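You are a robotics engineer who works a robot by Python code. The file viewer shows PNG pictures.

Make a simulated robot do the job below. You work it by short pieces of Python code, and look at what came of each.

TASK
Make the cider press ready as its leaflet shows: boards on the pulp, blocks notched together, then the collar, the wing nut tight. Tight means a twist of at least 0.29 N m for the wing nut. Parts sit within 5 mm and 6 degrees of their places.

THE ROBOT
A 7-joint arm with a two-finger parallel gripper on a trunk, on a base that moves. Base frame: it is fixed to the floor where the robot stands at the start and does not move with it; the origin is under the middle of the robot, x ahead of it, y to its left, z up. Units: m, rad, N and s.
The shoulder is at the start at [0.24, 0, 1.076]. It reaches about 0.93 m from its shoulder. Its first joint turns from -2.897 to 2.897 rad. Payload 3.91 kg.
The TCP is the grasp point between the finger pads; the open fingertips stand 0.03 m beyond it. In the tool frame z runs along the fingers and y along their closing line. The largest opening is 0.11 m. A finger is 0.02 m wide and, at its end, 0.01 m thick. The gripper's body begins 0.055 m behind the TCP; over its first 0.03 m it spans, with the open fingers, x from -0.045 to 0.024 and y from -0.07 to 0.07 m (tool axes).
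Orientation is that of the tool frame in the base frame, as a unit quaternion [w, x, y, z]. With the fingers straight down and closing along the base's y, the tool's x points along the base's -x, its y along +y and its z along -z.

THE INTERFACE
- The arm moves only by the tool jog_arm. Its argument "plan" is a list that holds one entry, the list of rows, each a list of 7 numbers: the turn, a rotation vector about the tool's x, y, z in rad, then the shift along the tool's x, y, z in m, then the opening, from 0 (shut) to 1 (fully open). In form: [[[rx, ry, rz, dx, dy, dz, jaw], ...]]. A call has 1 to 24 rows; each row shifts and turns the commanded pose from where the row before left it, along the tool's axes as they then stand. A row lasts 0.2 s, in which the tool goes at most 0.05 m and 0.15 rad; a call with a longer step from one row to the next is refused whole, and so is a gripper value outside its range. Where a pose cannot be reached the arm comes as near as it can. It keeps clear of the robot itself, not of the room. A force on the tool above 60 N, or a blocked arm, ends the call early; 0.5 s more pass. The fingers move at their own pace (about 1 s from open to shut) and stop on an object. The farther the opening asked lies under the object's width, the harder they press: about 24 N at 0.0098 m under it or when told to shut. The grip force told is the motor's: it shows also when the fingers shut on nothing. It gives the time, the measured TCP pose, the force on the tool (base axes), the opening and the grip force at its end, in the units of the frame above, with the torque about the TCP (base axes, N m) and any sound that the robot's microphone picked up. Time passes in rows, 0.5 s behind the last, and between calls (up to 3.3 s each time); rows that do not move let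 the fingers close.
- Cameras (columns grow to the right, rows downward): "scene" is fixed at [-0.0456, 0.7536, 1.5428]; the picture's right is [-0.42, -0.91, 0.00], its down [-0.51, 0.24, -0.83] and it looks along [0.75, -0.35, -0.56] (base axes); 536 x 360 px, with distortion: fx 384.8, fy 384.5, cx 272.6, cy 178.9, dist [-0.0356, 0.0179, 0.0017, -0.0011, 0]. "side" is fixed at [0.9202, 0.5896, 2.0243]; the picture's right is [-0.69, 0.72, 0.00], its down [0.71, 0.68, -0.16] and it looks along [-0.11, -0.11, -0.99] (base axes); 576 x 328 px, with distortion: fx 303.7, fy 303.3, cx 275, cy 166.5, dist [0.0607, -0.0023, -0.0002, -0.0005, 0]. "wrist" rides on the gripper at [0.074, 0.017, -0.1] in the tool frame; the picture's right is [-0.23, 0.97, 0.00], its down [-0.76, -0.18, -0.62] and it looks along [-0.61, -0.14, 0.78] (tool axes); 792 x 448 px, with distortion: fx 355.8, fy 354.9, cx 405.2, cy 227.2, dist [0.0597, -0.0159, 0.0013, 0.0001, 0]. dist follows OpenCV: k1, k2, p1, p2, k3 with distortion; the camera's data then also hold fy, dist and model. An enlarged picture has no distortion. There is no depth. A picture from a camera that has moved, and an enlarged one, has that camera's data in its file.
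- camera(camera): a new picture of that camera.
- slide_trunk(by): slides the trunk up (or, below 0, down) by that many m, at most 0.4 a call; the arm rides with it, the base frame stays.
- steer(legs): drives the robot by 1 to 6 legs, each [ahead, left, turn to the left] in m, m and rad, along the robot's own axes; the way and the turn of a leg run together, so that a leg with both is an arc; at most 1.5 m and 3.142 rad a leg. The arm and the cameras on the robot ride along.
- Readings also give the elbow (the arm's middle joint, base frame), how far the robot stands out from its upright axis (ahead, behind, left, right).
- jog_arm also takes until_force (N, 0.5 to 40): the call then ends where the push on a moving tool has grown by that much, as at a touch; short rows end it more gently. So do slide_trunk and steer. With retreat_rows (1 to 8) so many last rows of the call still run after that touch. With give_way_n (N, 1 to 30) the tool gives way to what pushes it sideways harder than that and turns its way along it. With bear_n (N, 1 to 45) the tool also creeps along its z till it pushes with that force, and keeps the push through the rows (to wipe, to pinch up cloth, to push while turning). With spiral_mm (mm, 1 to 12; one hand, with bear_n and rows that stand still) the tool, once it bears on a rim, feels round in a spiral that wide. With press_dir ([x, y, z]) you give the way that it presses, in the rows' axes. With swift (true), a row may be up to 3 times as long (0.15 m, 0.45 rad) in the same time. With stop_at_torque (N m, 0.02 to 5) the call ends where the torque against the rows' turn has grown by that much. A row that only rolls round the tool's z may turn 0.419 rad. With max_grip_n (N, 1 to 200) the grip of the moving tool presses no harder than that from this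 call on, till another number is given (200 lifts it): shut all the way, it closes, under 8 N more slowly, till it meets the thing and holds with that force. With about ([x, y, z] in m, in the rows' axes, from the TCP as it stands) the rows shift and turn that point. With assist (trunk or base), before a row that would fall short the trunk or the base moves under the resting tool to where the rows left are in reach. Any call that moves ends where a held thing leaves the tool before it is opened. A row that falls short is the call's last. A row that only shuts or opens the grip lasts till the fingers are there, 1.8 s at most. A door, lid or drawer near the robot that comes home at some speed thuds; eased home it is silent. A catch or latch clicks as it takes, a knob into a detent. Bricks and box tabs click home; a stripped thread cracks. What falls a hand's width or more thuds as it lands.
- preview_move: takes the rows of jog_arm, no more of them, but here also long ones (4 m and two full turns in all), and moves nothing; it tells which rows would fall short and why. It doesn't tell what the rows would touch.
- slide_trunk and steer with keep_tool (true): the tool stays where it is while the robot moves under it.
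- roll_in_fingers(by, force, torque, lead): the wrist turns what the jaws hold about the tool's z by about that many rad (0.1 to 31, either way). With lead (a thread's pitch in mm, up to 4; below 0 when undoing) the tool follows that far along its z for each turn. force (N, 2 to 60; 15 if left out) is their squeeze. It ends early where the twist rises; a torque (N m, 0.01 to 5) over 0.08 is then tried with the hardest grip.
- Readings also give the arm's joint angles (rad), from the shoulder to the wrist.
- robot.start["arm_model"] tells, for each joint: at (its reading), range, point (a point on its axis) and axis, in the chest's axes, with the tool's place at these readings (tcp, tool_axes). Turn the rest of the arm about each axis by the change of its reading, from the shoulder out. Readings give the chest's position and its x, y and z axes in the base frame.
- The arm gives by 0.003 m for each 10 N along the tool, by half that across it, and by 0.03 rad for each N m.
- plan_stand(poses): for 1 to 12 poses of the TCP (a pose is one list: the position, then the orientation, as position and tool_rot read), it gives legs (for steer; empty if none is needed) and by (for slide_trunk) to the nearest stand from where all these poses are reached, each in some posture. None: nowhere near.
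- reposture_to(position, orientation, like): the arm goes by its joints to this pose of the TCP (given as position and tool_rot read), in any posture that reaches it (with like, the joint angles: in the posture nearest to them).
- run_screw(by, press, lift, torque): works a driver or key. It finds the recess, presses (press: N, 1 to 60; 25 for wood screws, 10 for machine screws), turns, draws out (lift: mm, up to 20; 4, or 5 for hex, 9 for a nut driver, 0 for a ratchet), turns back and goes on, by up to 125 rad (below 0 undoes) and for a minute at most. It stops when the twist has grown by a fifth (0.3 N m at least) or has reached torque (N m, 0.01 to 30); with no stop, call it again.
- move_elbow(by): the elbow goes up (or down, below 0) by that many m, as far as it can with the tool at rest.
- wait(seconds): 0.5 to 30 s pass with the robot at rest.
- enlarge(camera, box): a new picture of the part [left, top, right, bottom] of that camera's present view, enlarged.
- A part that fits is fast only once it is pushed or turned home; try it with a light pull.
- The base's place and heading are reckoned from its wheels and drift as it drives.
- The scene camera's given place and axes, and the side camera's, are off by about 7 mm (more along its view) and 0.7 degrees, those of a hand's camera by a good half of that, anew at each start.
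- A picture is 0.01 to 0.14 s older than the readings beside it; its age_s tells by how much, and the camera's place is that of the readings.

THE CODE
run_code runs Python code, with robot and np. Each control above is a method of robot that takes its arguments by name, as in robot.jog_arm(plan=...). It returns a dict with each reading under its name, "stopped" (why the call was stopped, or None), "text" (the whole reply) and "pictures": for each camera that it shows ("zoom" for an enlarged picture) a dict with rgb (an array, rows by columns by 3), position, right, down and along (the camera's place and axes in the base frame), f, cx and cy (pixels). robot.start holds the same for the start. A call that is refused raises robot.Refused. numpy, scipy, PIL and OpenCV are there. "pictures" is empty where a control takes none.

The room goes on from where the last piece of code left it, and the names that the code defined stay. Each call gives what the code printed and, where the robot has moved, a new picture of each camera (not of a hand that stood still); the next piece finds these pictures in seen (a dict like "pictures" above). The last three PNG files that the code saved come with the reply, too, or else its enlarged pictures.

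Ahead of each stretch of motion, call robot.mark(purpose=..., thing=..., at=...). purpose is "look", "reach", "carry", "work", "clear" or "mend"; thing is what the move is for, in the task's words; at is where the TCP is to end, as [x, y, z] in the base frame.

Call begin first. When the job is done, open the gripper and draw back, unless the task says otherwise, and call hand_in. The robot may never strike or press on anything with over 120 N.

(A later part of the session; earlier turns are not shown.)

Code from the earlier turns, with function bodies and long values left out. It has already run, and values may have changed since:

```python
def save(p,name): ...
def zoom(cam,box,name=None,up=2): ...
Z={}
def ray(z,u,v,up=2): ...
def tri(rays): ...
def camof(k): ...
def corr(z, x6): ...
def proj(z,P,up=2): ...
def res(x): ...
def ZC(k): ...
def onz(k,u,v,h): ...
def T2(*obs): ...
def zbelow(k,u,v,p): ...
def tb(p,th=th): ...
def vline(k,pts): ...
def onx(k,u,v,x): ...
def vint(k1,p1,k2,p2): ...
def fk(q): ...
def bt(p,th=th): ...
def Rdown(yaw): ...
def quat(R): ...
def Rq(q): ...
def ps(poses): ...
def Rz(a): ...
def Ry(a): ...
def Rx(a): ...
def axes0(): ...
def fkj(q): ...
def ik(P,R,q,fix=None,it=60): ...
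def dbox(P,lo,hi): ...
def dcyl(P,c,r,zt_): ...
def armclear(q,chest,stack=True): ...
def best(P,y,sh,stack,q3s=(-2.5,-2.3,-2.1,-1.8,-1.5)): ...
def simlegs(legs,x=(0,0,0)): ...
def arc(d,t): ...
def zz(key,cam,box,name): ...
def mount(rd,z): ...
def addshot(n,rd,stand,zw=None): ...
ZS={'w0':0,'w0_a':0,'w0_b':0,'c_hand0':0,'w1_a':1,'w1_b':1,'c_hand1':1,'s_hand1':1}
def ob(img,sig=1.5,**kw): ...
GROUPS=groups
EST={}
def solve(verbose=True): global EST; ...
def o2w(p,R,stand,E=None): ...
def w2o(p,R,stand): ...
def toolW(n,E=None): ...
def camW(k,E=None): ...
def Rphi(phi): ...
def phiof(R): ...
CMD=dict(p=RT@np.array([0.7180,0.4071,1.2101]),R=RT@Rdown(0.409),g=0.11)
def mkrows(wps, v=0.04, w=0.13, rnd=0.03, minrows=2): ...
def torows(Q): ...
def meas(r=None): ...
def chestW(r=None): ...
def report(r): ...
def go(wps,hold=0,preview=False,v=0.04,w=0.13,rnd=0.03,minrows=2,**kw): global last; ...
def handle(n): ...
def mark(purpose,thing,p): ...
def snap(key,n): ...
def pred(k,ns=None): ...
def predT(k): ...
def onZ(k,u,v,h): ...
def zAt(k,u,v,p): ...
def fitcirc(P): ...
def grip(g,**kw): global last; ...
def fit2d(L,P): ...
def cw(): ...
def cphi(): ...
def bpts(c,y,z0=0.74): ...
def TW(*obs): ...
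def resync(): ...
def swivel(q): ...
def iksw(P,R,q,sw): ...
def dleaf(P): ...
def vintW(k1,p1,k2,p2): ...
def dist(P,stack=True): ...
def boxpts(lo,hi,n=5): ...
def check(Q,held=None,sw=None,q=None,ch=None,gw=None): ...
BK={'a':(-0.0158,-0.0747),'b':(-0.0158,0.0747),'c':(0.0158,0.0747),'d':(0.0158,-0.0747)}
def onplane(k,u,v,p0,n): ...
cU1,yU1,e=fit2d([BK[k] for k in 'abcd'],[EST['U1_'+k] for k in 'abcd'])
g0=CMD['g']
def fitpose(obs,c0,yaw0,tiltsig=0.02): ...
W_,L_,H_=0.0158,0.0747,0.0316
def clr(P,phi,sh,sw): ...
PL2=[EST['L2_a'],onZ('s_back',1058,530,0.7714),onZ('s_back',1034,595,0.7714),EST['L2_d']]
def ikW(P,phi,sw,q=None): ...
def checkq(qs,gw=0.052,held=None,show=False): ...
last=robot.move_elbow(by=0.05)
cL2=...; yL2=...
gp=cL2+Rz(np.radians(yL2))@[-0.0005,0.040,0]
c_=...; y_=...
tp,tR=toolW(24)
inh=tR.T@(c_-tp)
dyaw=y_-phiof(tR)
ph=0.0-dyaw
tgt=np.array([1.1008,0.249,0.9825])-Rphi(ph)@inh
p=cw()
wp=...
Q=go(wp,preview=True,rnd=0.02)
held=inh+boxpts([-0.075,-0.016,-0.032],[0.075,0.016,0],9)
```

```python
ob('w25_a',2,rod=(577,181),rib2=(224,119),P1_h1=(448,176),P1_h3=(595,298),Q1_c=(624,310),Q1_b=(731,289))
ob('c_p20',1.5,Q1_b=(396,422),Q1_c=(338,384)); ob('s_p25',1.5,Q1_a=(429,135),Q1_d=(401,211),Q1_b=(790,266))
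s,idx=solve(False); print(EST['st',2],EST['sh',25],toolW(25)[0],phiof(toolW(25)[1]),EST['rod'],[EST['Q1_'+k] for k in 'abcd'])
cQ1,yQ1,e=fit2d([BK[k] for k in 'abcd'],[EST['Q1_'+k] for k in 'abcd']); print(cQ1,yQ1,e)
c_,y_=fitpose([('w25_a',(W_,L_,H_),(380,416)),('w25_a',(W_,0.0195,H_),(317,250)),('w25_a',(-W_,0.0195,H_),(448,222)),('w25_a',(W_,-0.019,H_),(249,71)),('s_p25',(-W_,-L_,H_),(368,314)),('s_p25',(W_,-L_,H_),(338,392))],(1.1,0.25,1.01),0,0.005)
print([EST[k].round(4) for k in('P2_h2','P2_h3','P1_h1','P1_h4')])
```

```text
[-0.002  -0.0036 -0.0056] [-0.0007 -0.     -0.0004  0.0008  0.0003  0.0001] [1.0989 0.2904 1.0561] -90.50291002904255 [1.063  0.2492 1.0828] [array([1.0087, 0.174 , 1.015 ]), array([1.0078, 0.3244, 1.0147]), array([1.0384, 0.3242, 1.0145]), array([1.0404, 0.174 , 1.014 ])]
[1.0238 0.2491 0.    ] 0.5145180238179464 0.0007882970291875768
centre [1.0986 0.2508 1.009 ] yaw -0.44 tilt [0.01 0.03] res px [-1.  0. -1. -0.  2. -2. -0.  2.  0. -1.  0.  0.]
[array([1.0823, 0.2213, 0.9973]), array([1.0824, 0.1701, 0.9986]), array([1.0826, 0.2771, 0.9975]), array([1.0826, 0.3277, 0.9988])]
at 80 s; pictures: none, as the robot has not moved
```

```python
ph=cphi()+0.55; p=np.array([1.1021,0.289,0])
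go([((p[0],p[1],1.051),ph,0),((p[0],p[1],1.034),ph,0)],v=0.005,rnd=0.001,until_force=5)
zz('w26_a','wrist',[150,0,640,280],'a.png'); ZS['w26_a']=26; addshot(26,last,2,Z['w26_a']); print(pred('w26_a',['rod','rib2','P1_h1','P1_h2','P1_h3','P1_h4','Q1_b','Q1_c']))
zz('s_p26','side',[250,178,346,256],'b.png')
```

```text
t 82.0 p [1.1008 0.2863 1.0324] cmd [1.1021 0.289  1.034 ] phi -90.03 z [-0.0016  0.0061 -1.    ] 
  F [ 0.8285  0.4044 -1.8   ] T [0.0355 0.0065 0.01  ] grip 0.0313 24.1 
  q [1.031, 1.887, -1.66, 1.682, -1.26, 1.447, 2.182] elbow [0.7899 0.1115 1.2719] chest z 1.1607 stopped None ["joints allow a turn about the tool's z of: [0.873, -5.236]"]
{'rod': (649, 298), 'rib2': (214, 158), 'P1_h1': (463, 223), 'P1_h2': (617, 191), 'P1_h3': (620, 350), 'P1_h4': (491, 371), 'Q1_b': (772, 351), 'Q1_c': (654, 370)}
at 82 s; pictures: scene, wrist, side, a.png, b.png
```

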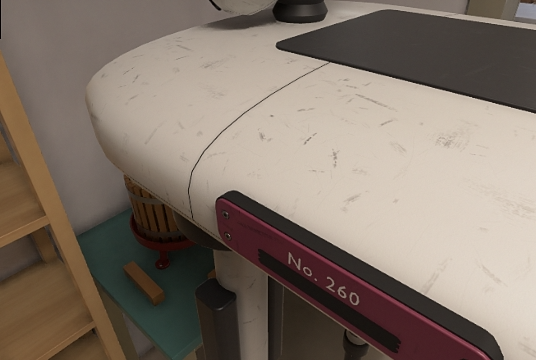

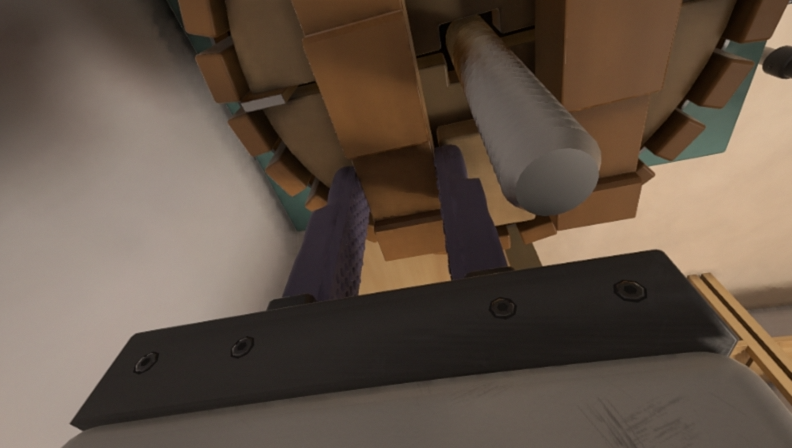

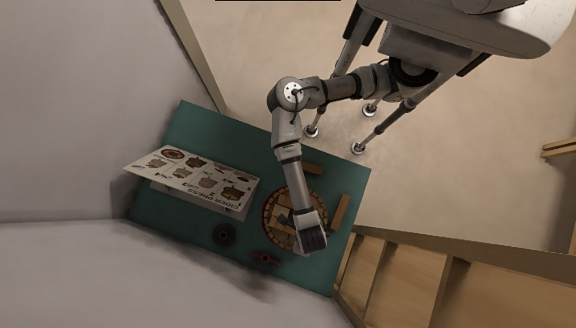

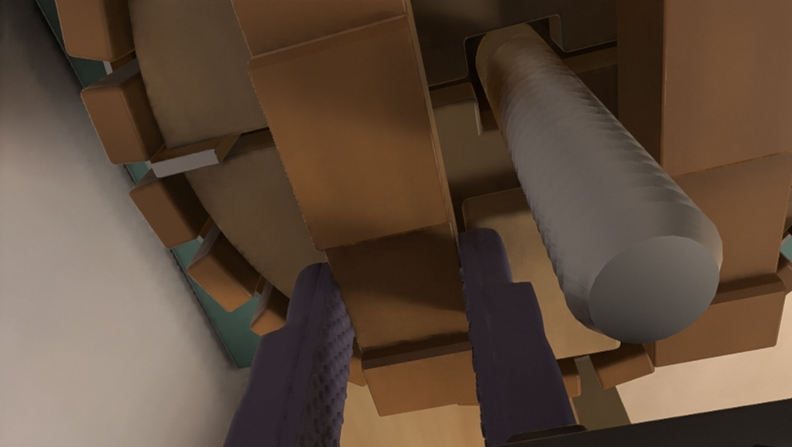

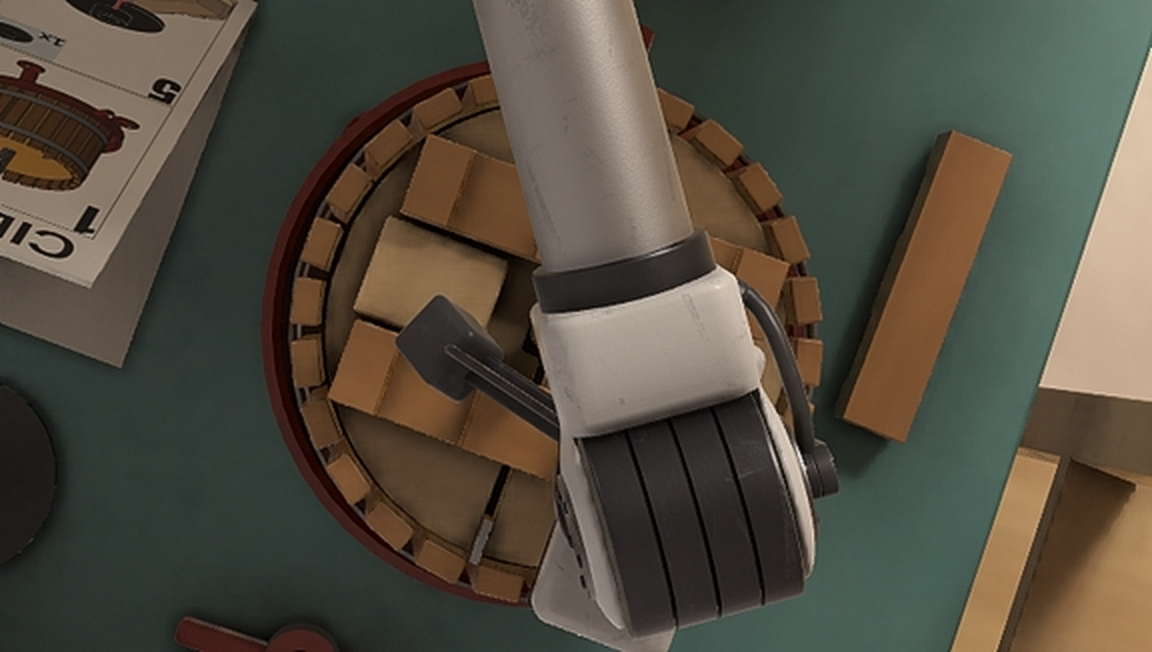

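```python
ob('w26_a',2,rod=(653,289),rib2=(217,156),P1_h1=(465,220),P1_h3=(623,348),Q1_c=(657,368),Q1_b=(776,346))
s,idx=solve(False); print(EST['st',2],EST['sh',26],toolW(26)[0],phiof(toolW(26)[1]),EST['rod'])
cQ1,yQ1,e=fit2d([BK[k] for k in 'abcd'],[EST['Q1_'+k] for k in 'abcd']); print(cQ1,yQ1,e)
c_,y_=fitpose([('w26_a',(W_,L_,H_),(380,416)),('w26_a',(W_,0.0195,H_),(317,250)),('w26_a',(-W_,0.0195,H_),(448,222)),('w26_a',(W_,-0.019,H_),(249,71)),('s_p26',(-W_,-L_,H_),(357,318)),('s_p26',(W_,-L_,H_),(328,396))],(1.1,0.25,1.01),0,0.005)
d=np.array([1.1004,0.2493])-c_[:2]; print(d)
if np.linalg.norm(d)<0.003:
    p=cw()
    go([((p[0]+0.7*d[0],p[1]+0.8*d[1],1.0325),cphi(),0),((p[0]+0.7*d[0],p[1]+0.8*d[1],1.0288),cphi(),0)],v=0.002,rnd=0.0005,hold=3)
    zz('w27_a','wrist',[150,0,640,280],'a.png'); ZS['w27_a']=27; addshot(27,last,2,Z['w27_a']); print(pred('w27_a',['rod','rib2','P1_h1','P1_h3','Q1_b','Q1_c']))
    zz('s_p27','side',[250,178,346,256],'b.png')
```

```text
[-0.0017 -0.0035 -0.006 ] [-0.0005 -0.0002 -0.0007  0.0005  0.0003  0.0003] [1.1015 0.2867 1.0327] -89.98825059032008 [1.0631 0.2491 1.0827]
[1.0238 0.249  0.    ] 0.5385540890677325 0.0007284653262916999
centre [1.1015 0.2473 0.9856] yaw -0.02 tilt [0.01 0.02] res px [-1.  0. -1. -0.  2. -2. -0.  2. -0.  0.  0. -0.]
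[-0.0011  0.002 ]
t 84.0 p [1.1019 0.2912 1.0301] cmd [1.1016 0.2907 1.0288] phi -90.06 z [ 0.005   0.0033 -1.    ] 
  F [ 1.2156 -1.724   4.6   ] T [-0.1183 -0.0469  0.04  ] grip 0.0313 23.8 
  q [1.026, 1.887, -1.665, 1.691, -1.269, 1.44, 2.194] elbow [0.7928 0.1098 1.2702] chest z 1.1608 stopped None ['mean force: [1.21, -0.41, 3.51]', "joints allow a turn about the tool's z of: [0.873, -5.236]"]
{'rod': (665, 265), 'rib2': (209, 141), 'P1_h1': (465, 209), 'P1_h3': (627, 342), 'Q1_b': (786, 341), 'Q1_c': (663, 362)}
at 84 s; pictures: scene, wrist, side, a.png, b.png
```

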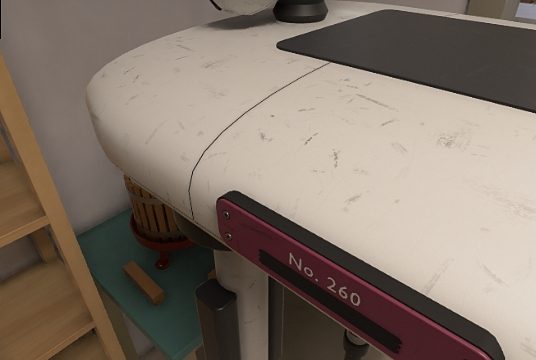

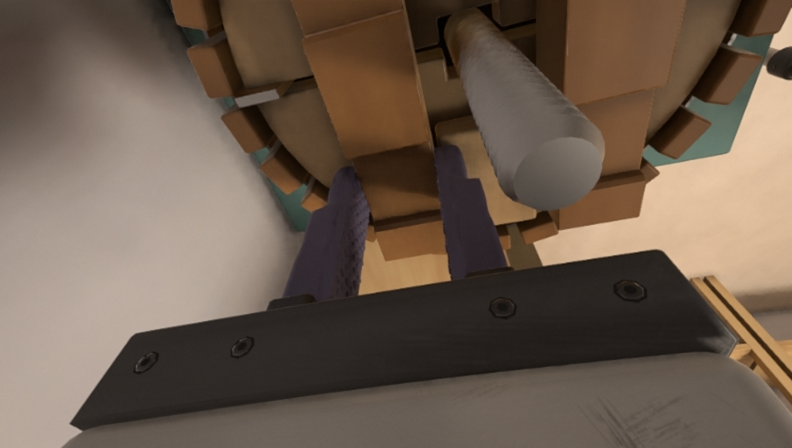

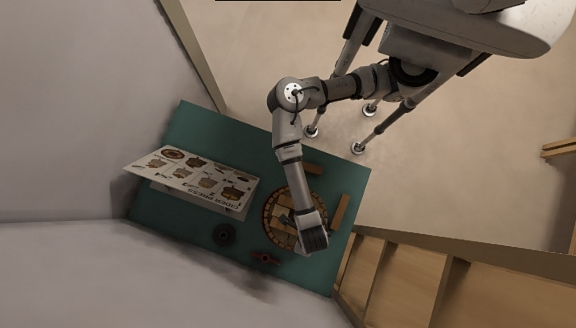

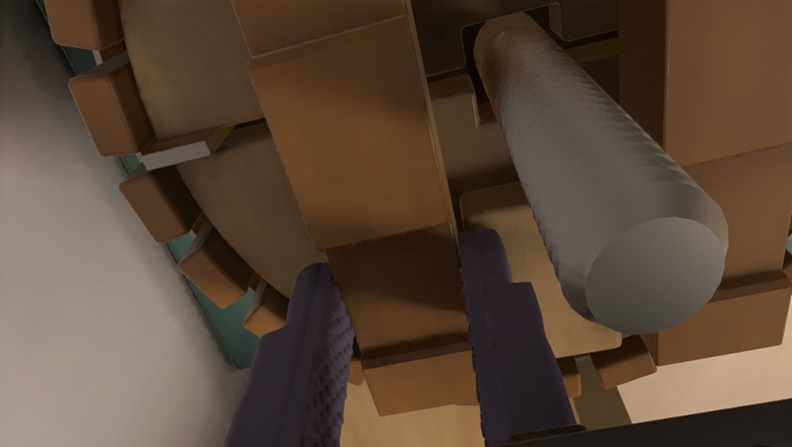

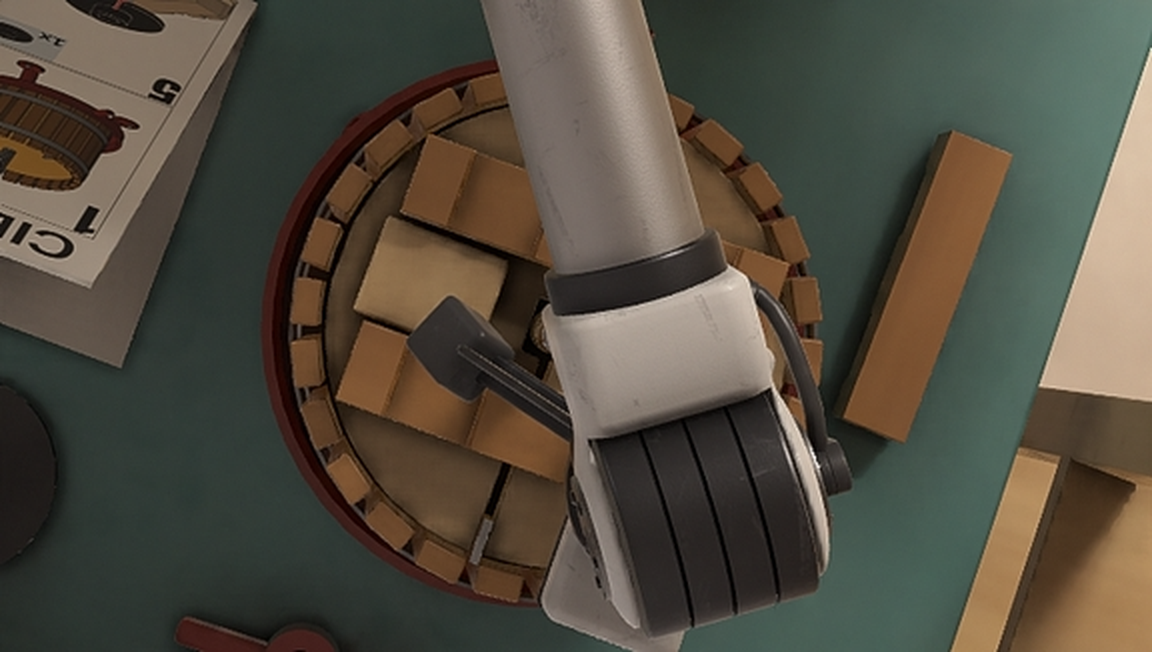

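```python
ob('w27_a',2,rod=(655,275),rib2=(207,147),Q1_c=(659,366),Q1_b=(780,345))
s,idx=solve(False)
cQ2,yQ2=fitpose([('w27_a',(W_,L_,H_),(380,416)),('w27_a',(W_,0.0195,H_),(317,250)),('w27_a',(-W_,0.0195,H_),(448,222)),('w27_a',(W_,-0.019,H_),(249,71)),('s_p27',(-W_,-L_,H_),(364,319)),('s_p27',(W_,-L_,H_),(335,397))],(1.1,0.25,1.01),0,0.005)
cU1,yU1,e=fit2d([BK[k] for k in 'abcd'],[EST['U1_'+k] for k in 'abcd']); print(cU1,yU1)
gp=cU1+Rz(np.radians(yU1))@[0,0.03,0]; gp[2]=0.7865; ph=-90+yU1
p=cw()
wp=[((p[0],p[1]+0.002,1.135),cphi(),0.046),((0.94,0.29,1.13),ph,0.056),((0.87,0.265,1.03),ph,0.056),((gp[0],gp[1],0.88),ph,0.056),((gp[0],gp[1],0.825),ph,0.056)]
g0=CMD['g'];CMD['g']=0.044;Q=go(wp,preview=True,rnd=0.025);CMD['g']=g0; check(Q[2:]); print(Q[:6])
```

```text
Traceback (most recent call last):
  File "code67", line 3, in <module>
    s,idx=solve(False)
          ~~~~~^^^^^^^
  File "code22", line 67, in solve
    s=least_squares(f,x0,x_scale=0.001,loss='soft_l1',f_scale=2.0)
numpy.linalg.LinAlgError: SVD did not converge
at 84 s; pictures: none, as the robot has not moved
```

```python
import scipy.optimize as _so, types
def least_squares(f,x0,**kw):
    if len(x0)<30: return _so.least_squares(f,x0,**kw)
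    x=np.array(x0,float)
    for it in range(4):
        r=f(x); J=np.array([(f(x+e*1e-6)-r)/1e-6 for e in np.eye(len(x))]).T
        w=1/np.sqrt(1+(r/2)**2); dx=-np.linalg.solve(J.T@(J*w[:,None])+1e-2*np.eye(len(x)),J.T@(w*r)); x+=dx
        if np.abs(dx).max()<5e-5: break
    return types.SimpleNamespace(x=x,fun=f(x),jac=J)
s,idx=solve(False); print(np.sqrt(np.mean(s.fun**2)),EST['rod'],EST['st',2])
cQ2,yQ2=fitpose([('w27_a',(W_,L_,H_),(380,416)),('w27_a',(W_,0.0195,H_),(317,250)),('w27_a',(-W_,0.0195,H_),(448,222)),('w27_a',(W_,-0.019,H_),(249,71)),('s_p27',(-W_,-L_,H_),(364,319)),('s_p27',(W_,-L_,H_),(335,397))],(1.1,0.25,1.01),0,0.005)
cU1,yU1,e=fit2d([BK[k] for k in 'abcd'],[EST['U1_'+k] for k in 'abcd']); print(cU1,yU1)
gp=cU1+Rz(np.radians(yU1))@[0,0.03,0]; gp[2]=0.7865; ph=-90+yU1
p=cw()
wp=[((p[0],p[1]+0.002,1.135),cphi(),0.046),((0.94,0.29,1.13),ph,0.056),((0.87,0.265,1.03),ph,0.056),((gp[0],gp[1],0.88),ph,0.056),((gp[0],gp[1],0.825),ph,0.056)]
g0=CMD['g'];CMD['g']=0.044;Q=go(wp,preview=True,rnd=0.025);CMD['g']=g0; check(Q[2:]); print(Q[:6])
```

```text
0.508771275713099 [1.0631 0.2491 1.0827] [-0.002  -0.0036 -0.0061]
centre [1.1009 0.2505 0.9835] yaw 0.05 tilt [-0.03  0.03] res px [-1.  1. -1. -1.  3. -2. -0.  0.  1.  1.  1.  0.]
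[0.8474 0.2292 0.    ] 2.980713616447569
17 rows; every row is in reach
{'upper': (0.291, 'stack', 0), 'elb': (0.237, 'rod', 0), 'fore': (0.076, 'press', 14), 'wrist': (0.065, 'press', 11), 'cam': (0.11, 'press', 11), 'body': (0.046, 'press', 10), 'fing': (0.024, 'rod', 0)} 
end q [ 1.5588  1.6772 -2.0715  2.4213 -1.8901  1.1652  2.4134]
[[  1.1027   0.295    1.0411 -89.3679   0.0442]
 [  1.1027   0.2956   1.0711 -89.3672   0.0448]
 [  1.1002   0.2963   1.1098 -89.3262   0.0456]
 [  1.0727   0.2961   1.1325 -88.8663   0.0478]
 [  1.034    0.2953   1.1328 -88.2182   0.0503]
 [  0.9952   0.2944   1.1316 -87.5713   0.0527]]
at 84 s; pictures: scene, wrist, side
```

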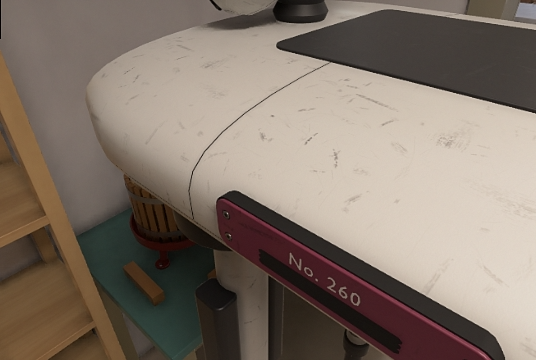

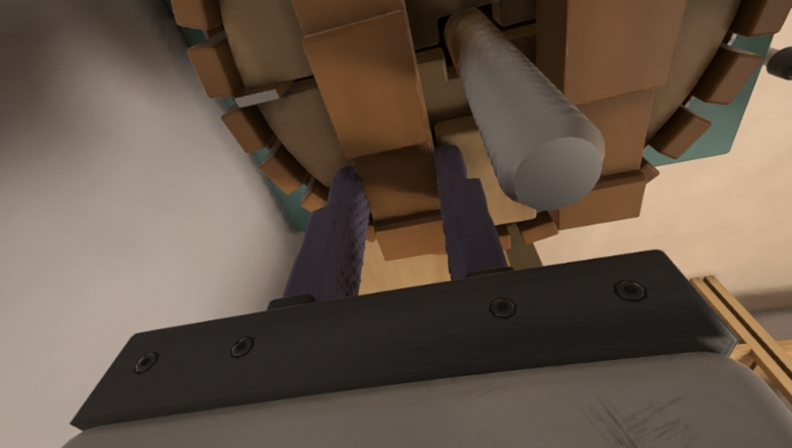

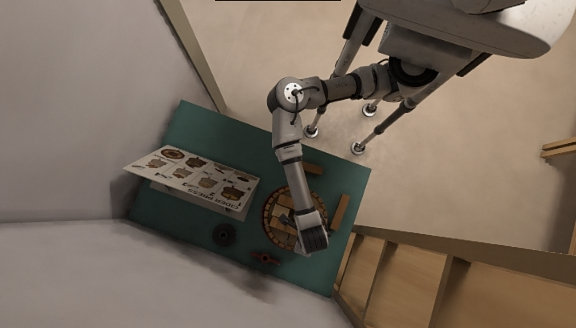

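```python
wp=[((p[0],p[1]+0.002,1.10),cphi(),0.046),((0.94,0.29,1.095),ph,0.056),((0.865,0.265,1.01),ph,0.056),((gp[0],gp[1],0.88),ph,0.056),((gp[0],gp[1],0.825),ph,0.056)]
mark('clear','second lower block',(p[0],p[1],1.10))
grip(0.044)
mark('reach','first upper block',gp)
go(wp,rnd=0.02); print(swivel(last['joint angles']))
zz('w28_a','wrist',[230,0,640,280],'a.png'); ZS['w28_a']=28; addshot(28,last,2,Z['w28_a']); print(pred('w28_a',['U1_'+k for k in 'abcd']))
zz('s_p28','side',[250,178,346,256],'b.png')
```

```text
t 85.2 p [1.1016 0.2911 1.0301] cmd [1.1014 0.2906 1.0288] phi -90.06 z [ 0.005   0.0033 -1.    ] 
  F [-0.6822  0.186  -0.1   ] T [-0.0275  0.0119  0.01  ] grip 0.0444 0.0 
  q [1.028, 1.887, -1.665, 1.693, -1.267, 1.44, 2.194] elbow [0.7928 0.1098 1.2702] chest z 1.1607 stopped None ['mean force: [-0.02, -0.27, 0.04]', "joints allow a turn about the tool's z of: [0.873, -5.236]"]
t 89.0 p [0.8453 0.2611 0.825 ] cmd [0.8458 0.2592 0.825 ] phi -87.33 z [ 0.0028 -0.0005 -1.    ] 
  F [ 0.8137 -0.1339  0.    ] T [ 0.0315 -0.0027 -0.02  ] grip 0.0542 0.1 
  q [1.63, 1.539, -2.011, 2.428, -1.934, 1.312, 2.368] elbow [0.5974 0.0247 1.1305] chest z 1.1607 stopped None ["joints allow a turn about the tool's z of: [1.047, -5.585]"]
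7.495563811085451
{'U1_b': (416, 339), 'U1_c': (328, 356)}
at 89 s; pictures: scene, wrist, side, a.png, b.png
```

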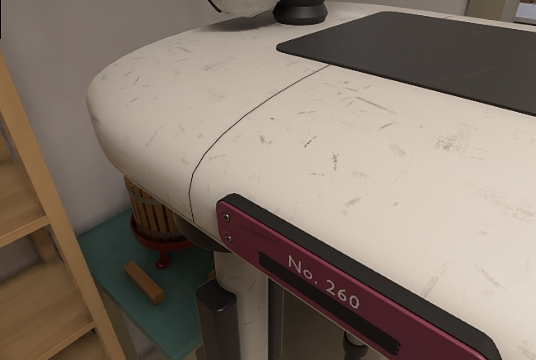

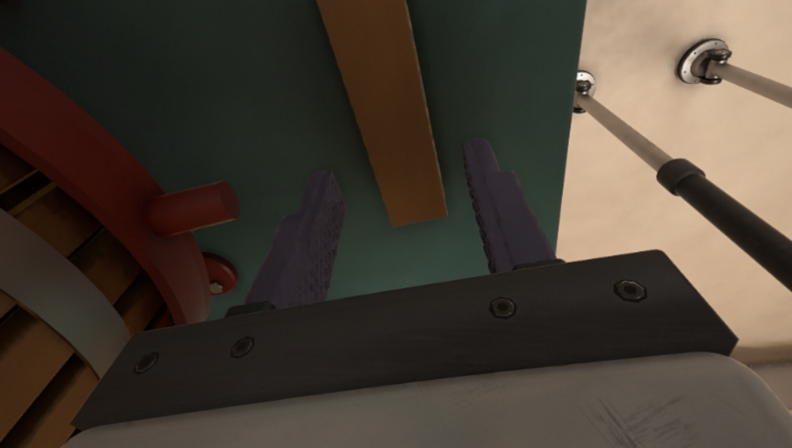

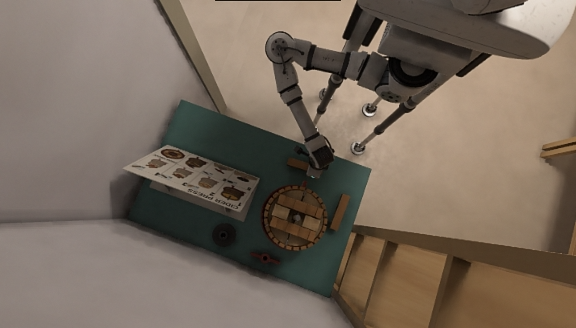

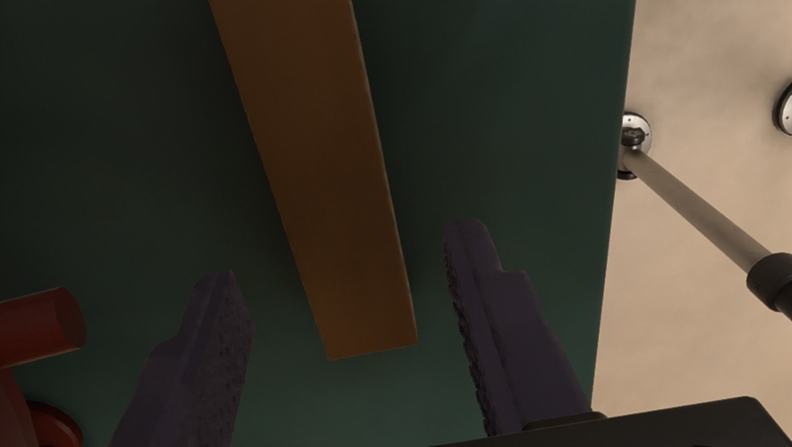

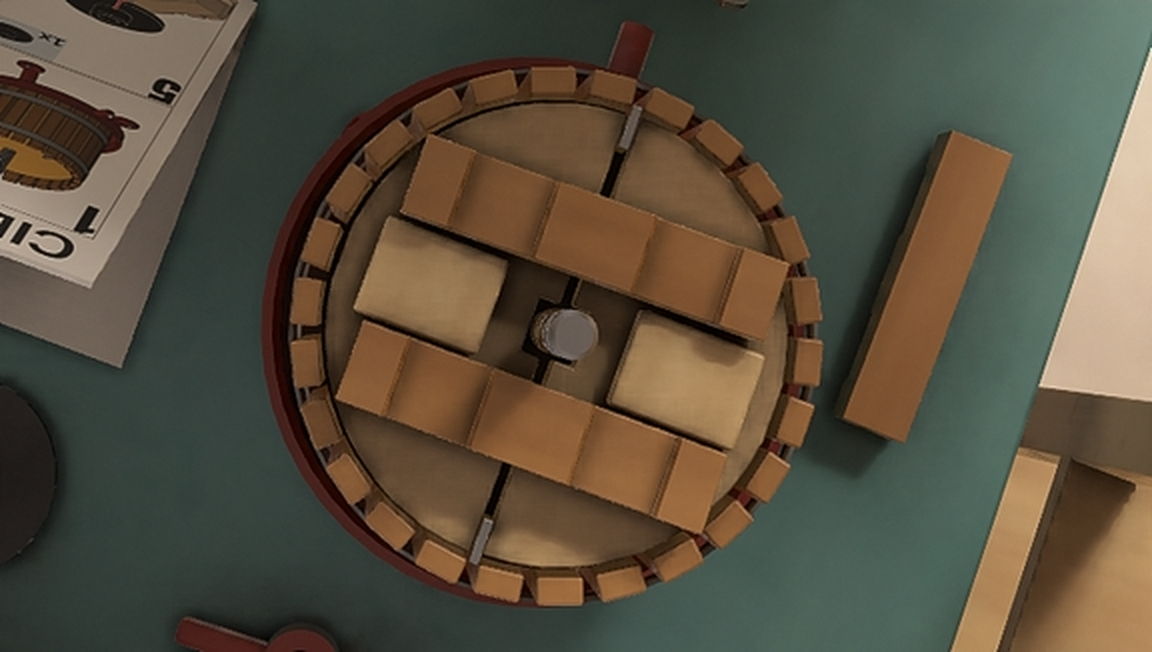

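```python
zq=1.0145
Q1=[onZ('s_p28',u,v,zq) for u,v in[(429,135),(790,266),(763,342),(401,211)]]; Q2=[onZ('s_p28',u,v,zq) for u,v in[(364,319),(728,456),(699,533),(335,397)]]
cQ1,yQ1,e1=fit2d([BK[k] for k in 'abcd'],Q1); cQ2,yQ2,e2=fit2d([BK[k] for k in 'abcd'],Q2); print(cQ1,yQ1,e1,cQ2,yQ2,e2)
print([onZ('s_p28',u,v,zq-0.003)[1].round(4) for u,v in[(461,190),(546,221),(644,255),(729,287),(399,378),(481,408),(584,445),(665,475)]])
go([(gp,ph,0.056)],v=0.01,until_force=8)
if not last['stopped'] and np.linalg.norm(last['contact_force'])<3 and np.linalg.norm(meas()[0]-gp)<0.004: grip(0)
zz('w29_a','wrist',[230,0,640,290],'a.png'); ZS['w29_a']=29; addshot(29,last,2,Z['w29_a']); print(pred('w29_a',['U1_'+k for k in 'abcd']))
zz('s_b29','side',[265,130,361,185],'b.png')
```

```text
[1.0243 0.2494 0.    ] 0.5044070147816037 0.0005405948579996169 [1.1009 0.2503 0.    ] 0.08372056362338537 0.0006982523628372269
[np.float64(0.1937), np.float64(0.2292), np.float64(0.2698), np.float64(0.3052), np.float64(0.1962), np.float64(0.23), np.float64(0.2723), np.float64(0.3056)]
t 91.2 p [0.8458 0.258  0.7867] cmd [0.8458 0.2592 0.7865] phi -87.33 z [ 0.0011 -0.0016 -1.    ] 
  F [ 0.3051  0.9576 -0.1   ] T [ 0.0196 -0.0303  0.03  ] grip 0.0542 0.0 
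  q [1.614, 1.485, -2.105, 2.372, -2.03, 1.274, 2.367] elbow [0.6005 0.0285 1.1097] chest z 1.1607 stopped None ["joints allow a turn about the tool's z of: [1.222, -5.76]"]
t 92.4 p [0.8457 0.2579 0.7865] cmd [0.8458 0.2592 0.7865] phi -87.33 z [ 0.0011 -0.0016 -1.    ] 
  F [ 1.0642  0.1935 -0.7   ] T [-0.0052  0.0131  0.    ] grip 0.0313 23.2 
  q [1.614, 1.485, -2.105, 2.372, -2.03, 1.274, 2.367] elbow [0.6005 0.0285 1.1097] chest z 1.1607 stopped None ['mean force: [-0.02, -0.04, -0.01]', "joints allow a turn about the tool's z of: [1.222, -5.76]"]
{'U1_b': (430, 410), 'U1_c': (330, 427)}
at 92 s; pictures: scene, wrist, side, a.png, b.png
```

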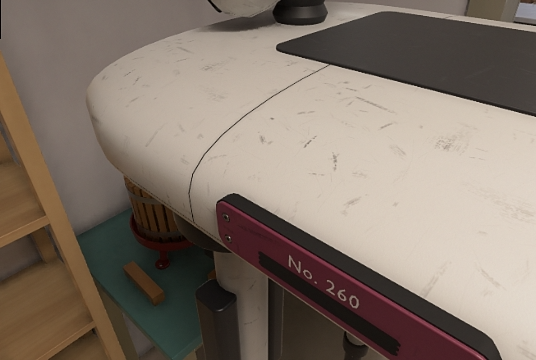

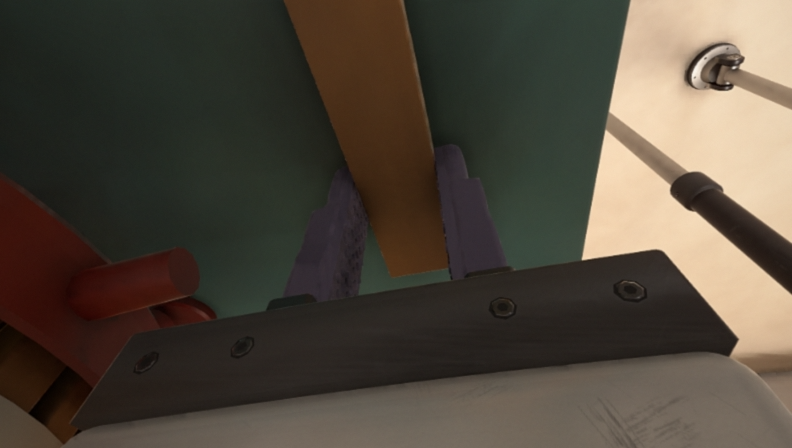

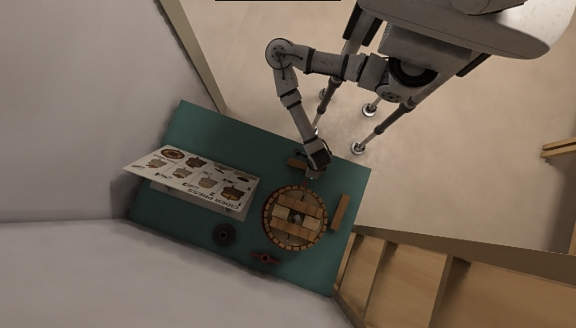

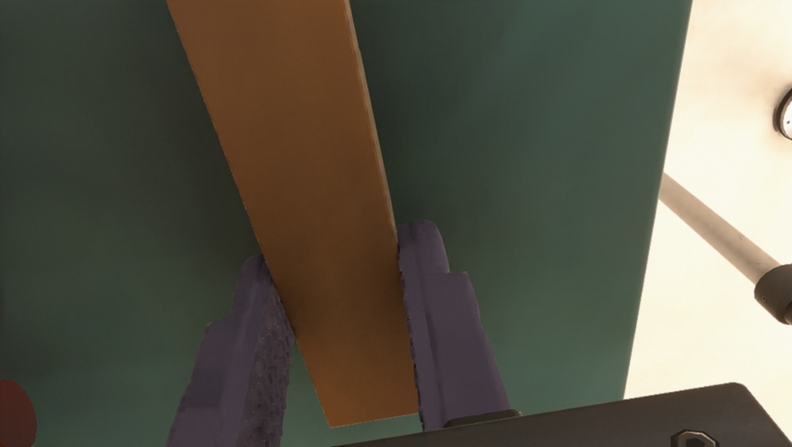

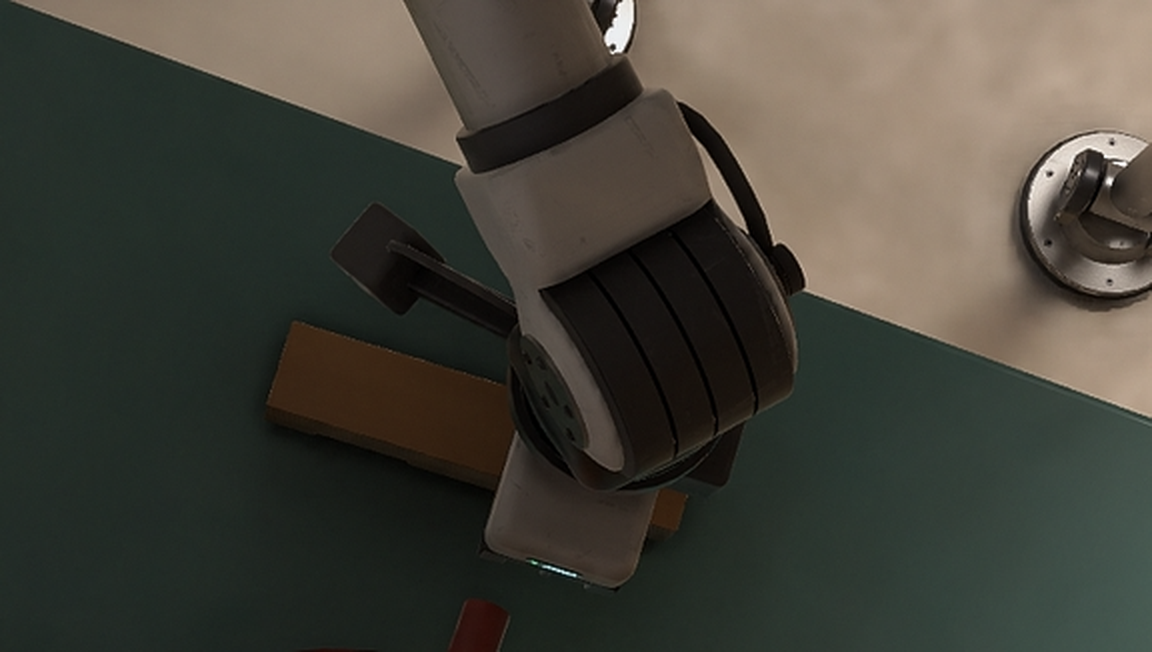

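```python
tp,tR=toolW(29); pc_=onZ('w29_a',330,428,0.7714); l=tR.T@(pc_-tp); print(l, tR.T@(np.r_[cU1[:2],0.74]-tp))
inh=np.array([l[0]+L_,0,0.0466]); 
ph=0.7; tgt=np.array([1.0628,0.2120,1.0027])-Rphi(ph)@inh; print(tgt)
p=cw()
wp=[((p[0],p[1],0.83),cphi(),0),((0.86,0.21,1.06),-45,0),((0.93,0.205,1.105),-20,0),((tgt[0]-0.005,tgt[1],1.10),ph,0),((tgt[0],tgt[1],1.072),ph,0)]
Q=go(wp,preview=True,rnd=0.02)
held=inh+boxpts([-0.075,-0.016,-0.032],[0.075,0.016,0],9); check(Q,held)
mark('carry','first upper block',tgt)
go(wp,rnd=0.02); print(swivel(last['joint angles']))
zz('w30_a','wrist',[0,0,640,290],'a.png'); ZS['w30_a']=30; addshot(30,last,2,Z['w30_a']); print(pred('w30_a',['rod','rib1','P2_h3','P2_h4','P1_h1','P1_h2','Q1_a','Q1_d']))
zz('s_p30','side',[250,178,346,256],'b.png')
```

```text
[-0.0461 -0.0157  0.0152] [ 0.0288 -0.0002  0.0465]
[1.0342 0.2117 1.0493]
16 rows; every row is in reach
{'upper': (0.31, 'press', 15), 'elb': (0.251, 'press', 0), 'fore': (0.07, 'press', 0), 'wrist': (0.054, 'rod', 15), 'cam': (0.095, 'rod', 15), 'body': (0.04, 'press', 0), 'fing': (0.013, 'rod', 15), 'held': (0.011, 'stack', 15)} 
end q [ 1.2999  1.8123 -1.4566  1.8226 -1.3084  1.6185  0.5238]
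t 96.1 p [1.0336 0.2132 1.0687] cmd [1.0342 0.2117 1.072 ] phi 0.62 z [-0.0035  0.0028 -1.    ] 
  F [-0.7616  0.0025 -1.1   ] T [0.0027 0.0315 0.01  ] grip 0.0313 24.1 
  q [1.295, 1.78, -1.438, 1.826, -1.33, 1.648, 0.536] elbow [0.7114 0.0589 1.2395] chest z 1.1625 stopped None ["joints allow a turn about the tool's z of: [2.443, -3.491]"]
5.019590880170998
{'rod': (311, 239), 'rib1': (443, 267), 'P2_h3': (586, 6), 'P2_h4': (596, 123), 'P1_h1': (288, 80), 'P1_h2': (335, 178), 'Q1_a': (601, 224), 'Q1_d': (593, 148)}
at 96 s; pictures: scene, wrist, side, a.png, b.png
```

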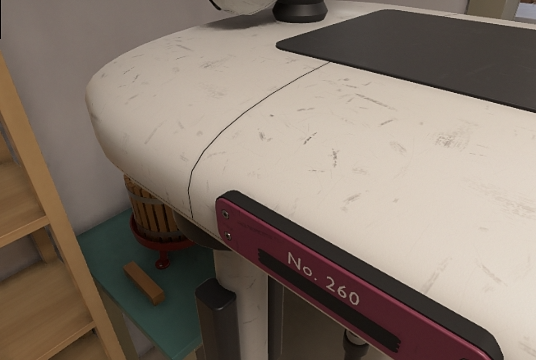

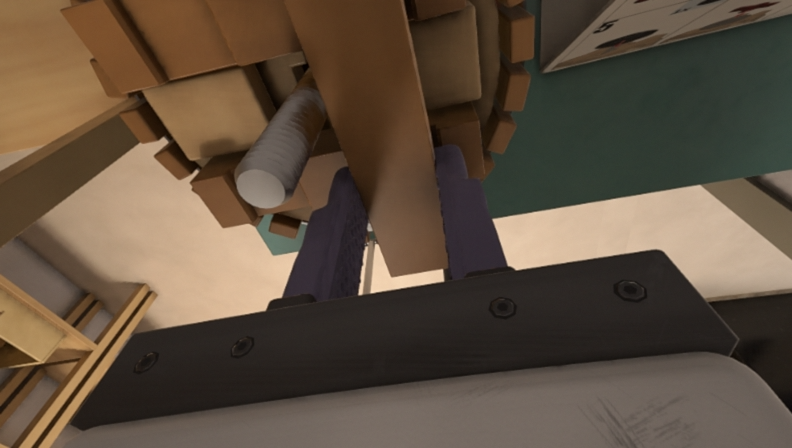

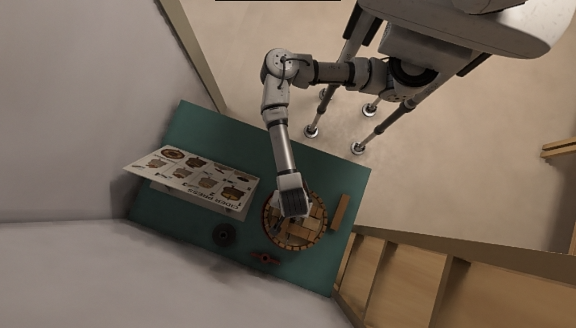

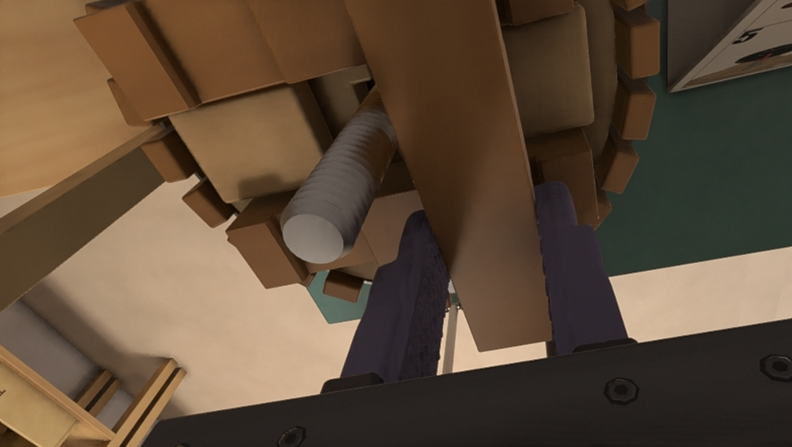

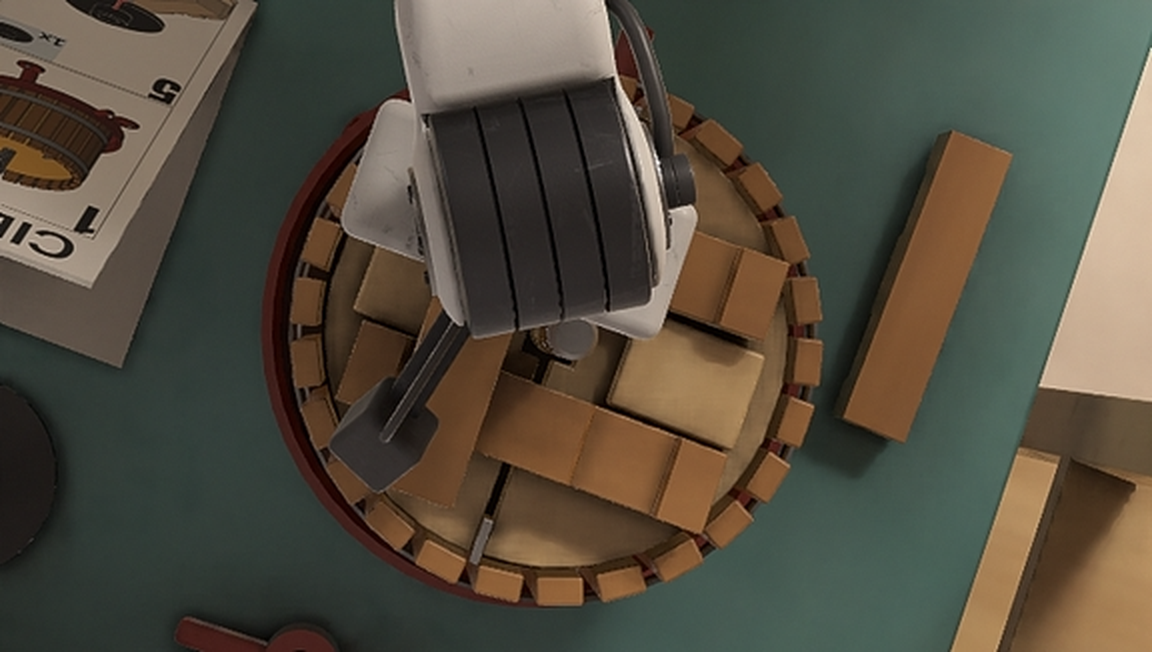

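```python
ob('w30_a',2,rod=(313,238),P2_h3=(587,5),P2_h4=(596,122),Q1_a=(599,223),Q1_d=(592,148),Q1_c=(226,234),Q1_b=(265,289),Q2_b=(146,122),Q2_c=(74,19))
ob('s_p28',1.5,Q2_b=(728,456),Q2_c=(699,533),Q1_c=(763,342))
GROUPS.append(['Q1_a','Q1_b','Q1_c','Q1_d','Q2_b','Q2_c'])
s,idx=solve(False); print(np.sqrt(np.mean(s.fun**2)),EST['rod'],EST['sh',30]); tp,tR=toolW(30); print(tp,phiof(tR),tp+tR@inh,cw())
c_,y_=fitpose([('w30_a',(W_,L_,H_),(479,352)),('s_p30',(W_,-L_,H_),(453,508))],tp+tR@inh,90.7,0.001)
zt_=(tp+tR@inh)[2]+H_
print([onZ('s_p30',u,v,zt_) for u,v in[(453,508),(511,335),(395,490)]],onZ('w30_a',479,352,zt_),onZ('w30_a',342,0,zt_),onZ('w30_a',494,0,zt_))
Q1=[onZ('s_p28',u,v,zq) for u,v in[(429,135),(790,266),(763,342),(401,211)]]; Q2=[onZ('s_p28',u,v,zq) for u,v in[(364,319),(728,456),(699,533),(335,397)]]
print(fit2d([BK[k] for k in 'abcd'],Q1),fit2d([BK[k] for k in 'abcd'],Q2),EST['Q1_a'])
```

```text
0.5094927359847246 [1.0632 0.2491 1.0826] [ 0.0004 -0.0004 -0.0013  0.0004  0.0001  0.001 ]
[1.0342 0.2133 1.0697] 0.5908464434912367 [1.0625 0.2137 1.023 ] [1.0344 0.2117 1.072 ]
centre [1.0635 0.2137 1.0236] yaw 90.76 tilt [0. 0.] res px [-0.  0.  0.  0.]
[array([1.138 , 0.2305, 1.0546]), array([1.0712, 0.2291, 1.0546]), array([1.1394, 0.2081, 1.0546])] [0.988  0.2286 1.0546] [1.105  0.2306 1.0546] [1.0975 0.1976 1.0546]
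(array([1.0244, 0.2493, 0.    ]), np.float64(0.4993520821587914), np.float64(0.0005350004360213412)) (array([1.1009, 0.2503, 0.    ]), np.float64(0.07863746575579617), np.float64(0.0006927200130716667)) [1.0088 0.1739 1.0145]
at 96 s; pictures: none, as the robot has not moved
```

```python
ph=cphi(); p=np.array([1.0346,0.2113,0])
go([((p[0],p[1],1.069),ph,0),((p[0],p[1],1.048),ph,0)],v=0.003,rnd=0.001,until_force=6,hold=2)
zz('w31_a','wrist',[0,0,640,290],'a.png'); ZS['w31_a']=31; addshot(31,last,2,Z['w31_a']); print(pred('w31_a',['rod','P2_h3','P2_h4','Q1_a','Q1_b','Q1_c','Q1_d','Q2_b','Q2_c']))
zz('s_p31','side',[250,178,346,256],'b.png')
```

```text
t 99.3 p [1.033  0.2107 1.0487] cmd [1.0346 0.2113 1.048 ] phi 0.46 z [-0.0004 -0.002  -1.    ] 
  F [-0.0496  0.893   0.1   ] T [ 0.0144 -0.0171  0.02  ] grip 0.0313 24.3 
  q [1.302, 1.74, -1.461, 1.843, -1.377, 1.628, 0.541] elbow [0.713  0.0552 1.2272] chest z 1.1624 stopped stopped in row 13: the force on the tool changed by as much as was asked; the commanded pose now lies on the row's line, as far along as the tool got ['mean force: [-0.12, -0.01, 4.4]', "joints allow a turn about the tool's z of: [2.443, -3.491]", "stopped in row 13: the force on the tool changed by as much as was asked; the commanded pose now lies on the row's line, as far along as the tool got"]
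STOPPED: commanded pose unknown
{'rod': (266, 292), 'P2_h3': (587, 15), 'P2_h4': (598, 143), 'Q1_a': (604, 252), 'Q1_b': (237, 321), 'Q1_c': (190, 261), 'Q1_d': (595, 173), 'Q2_b': (93, 144), 'Q2_c': (6, 31)}
at 99 s; pictures: scene, wrist, side, a.png, b.png
```

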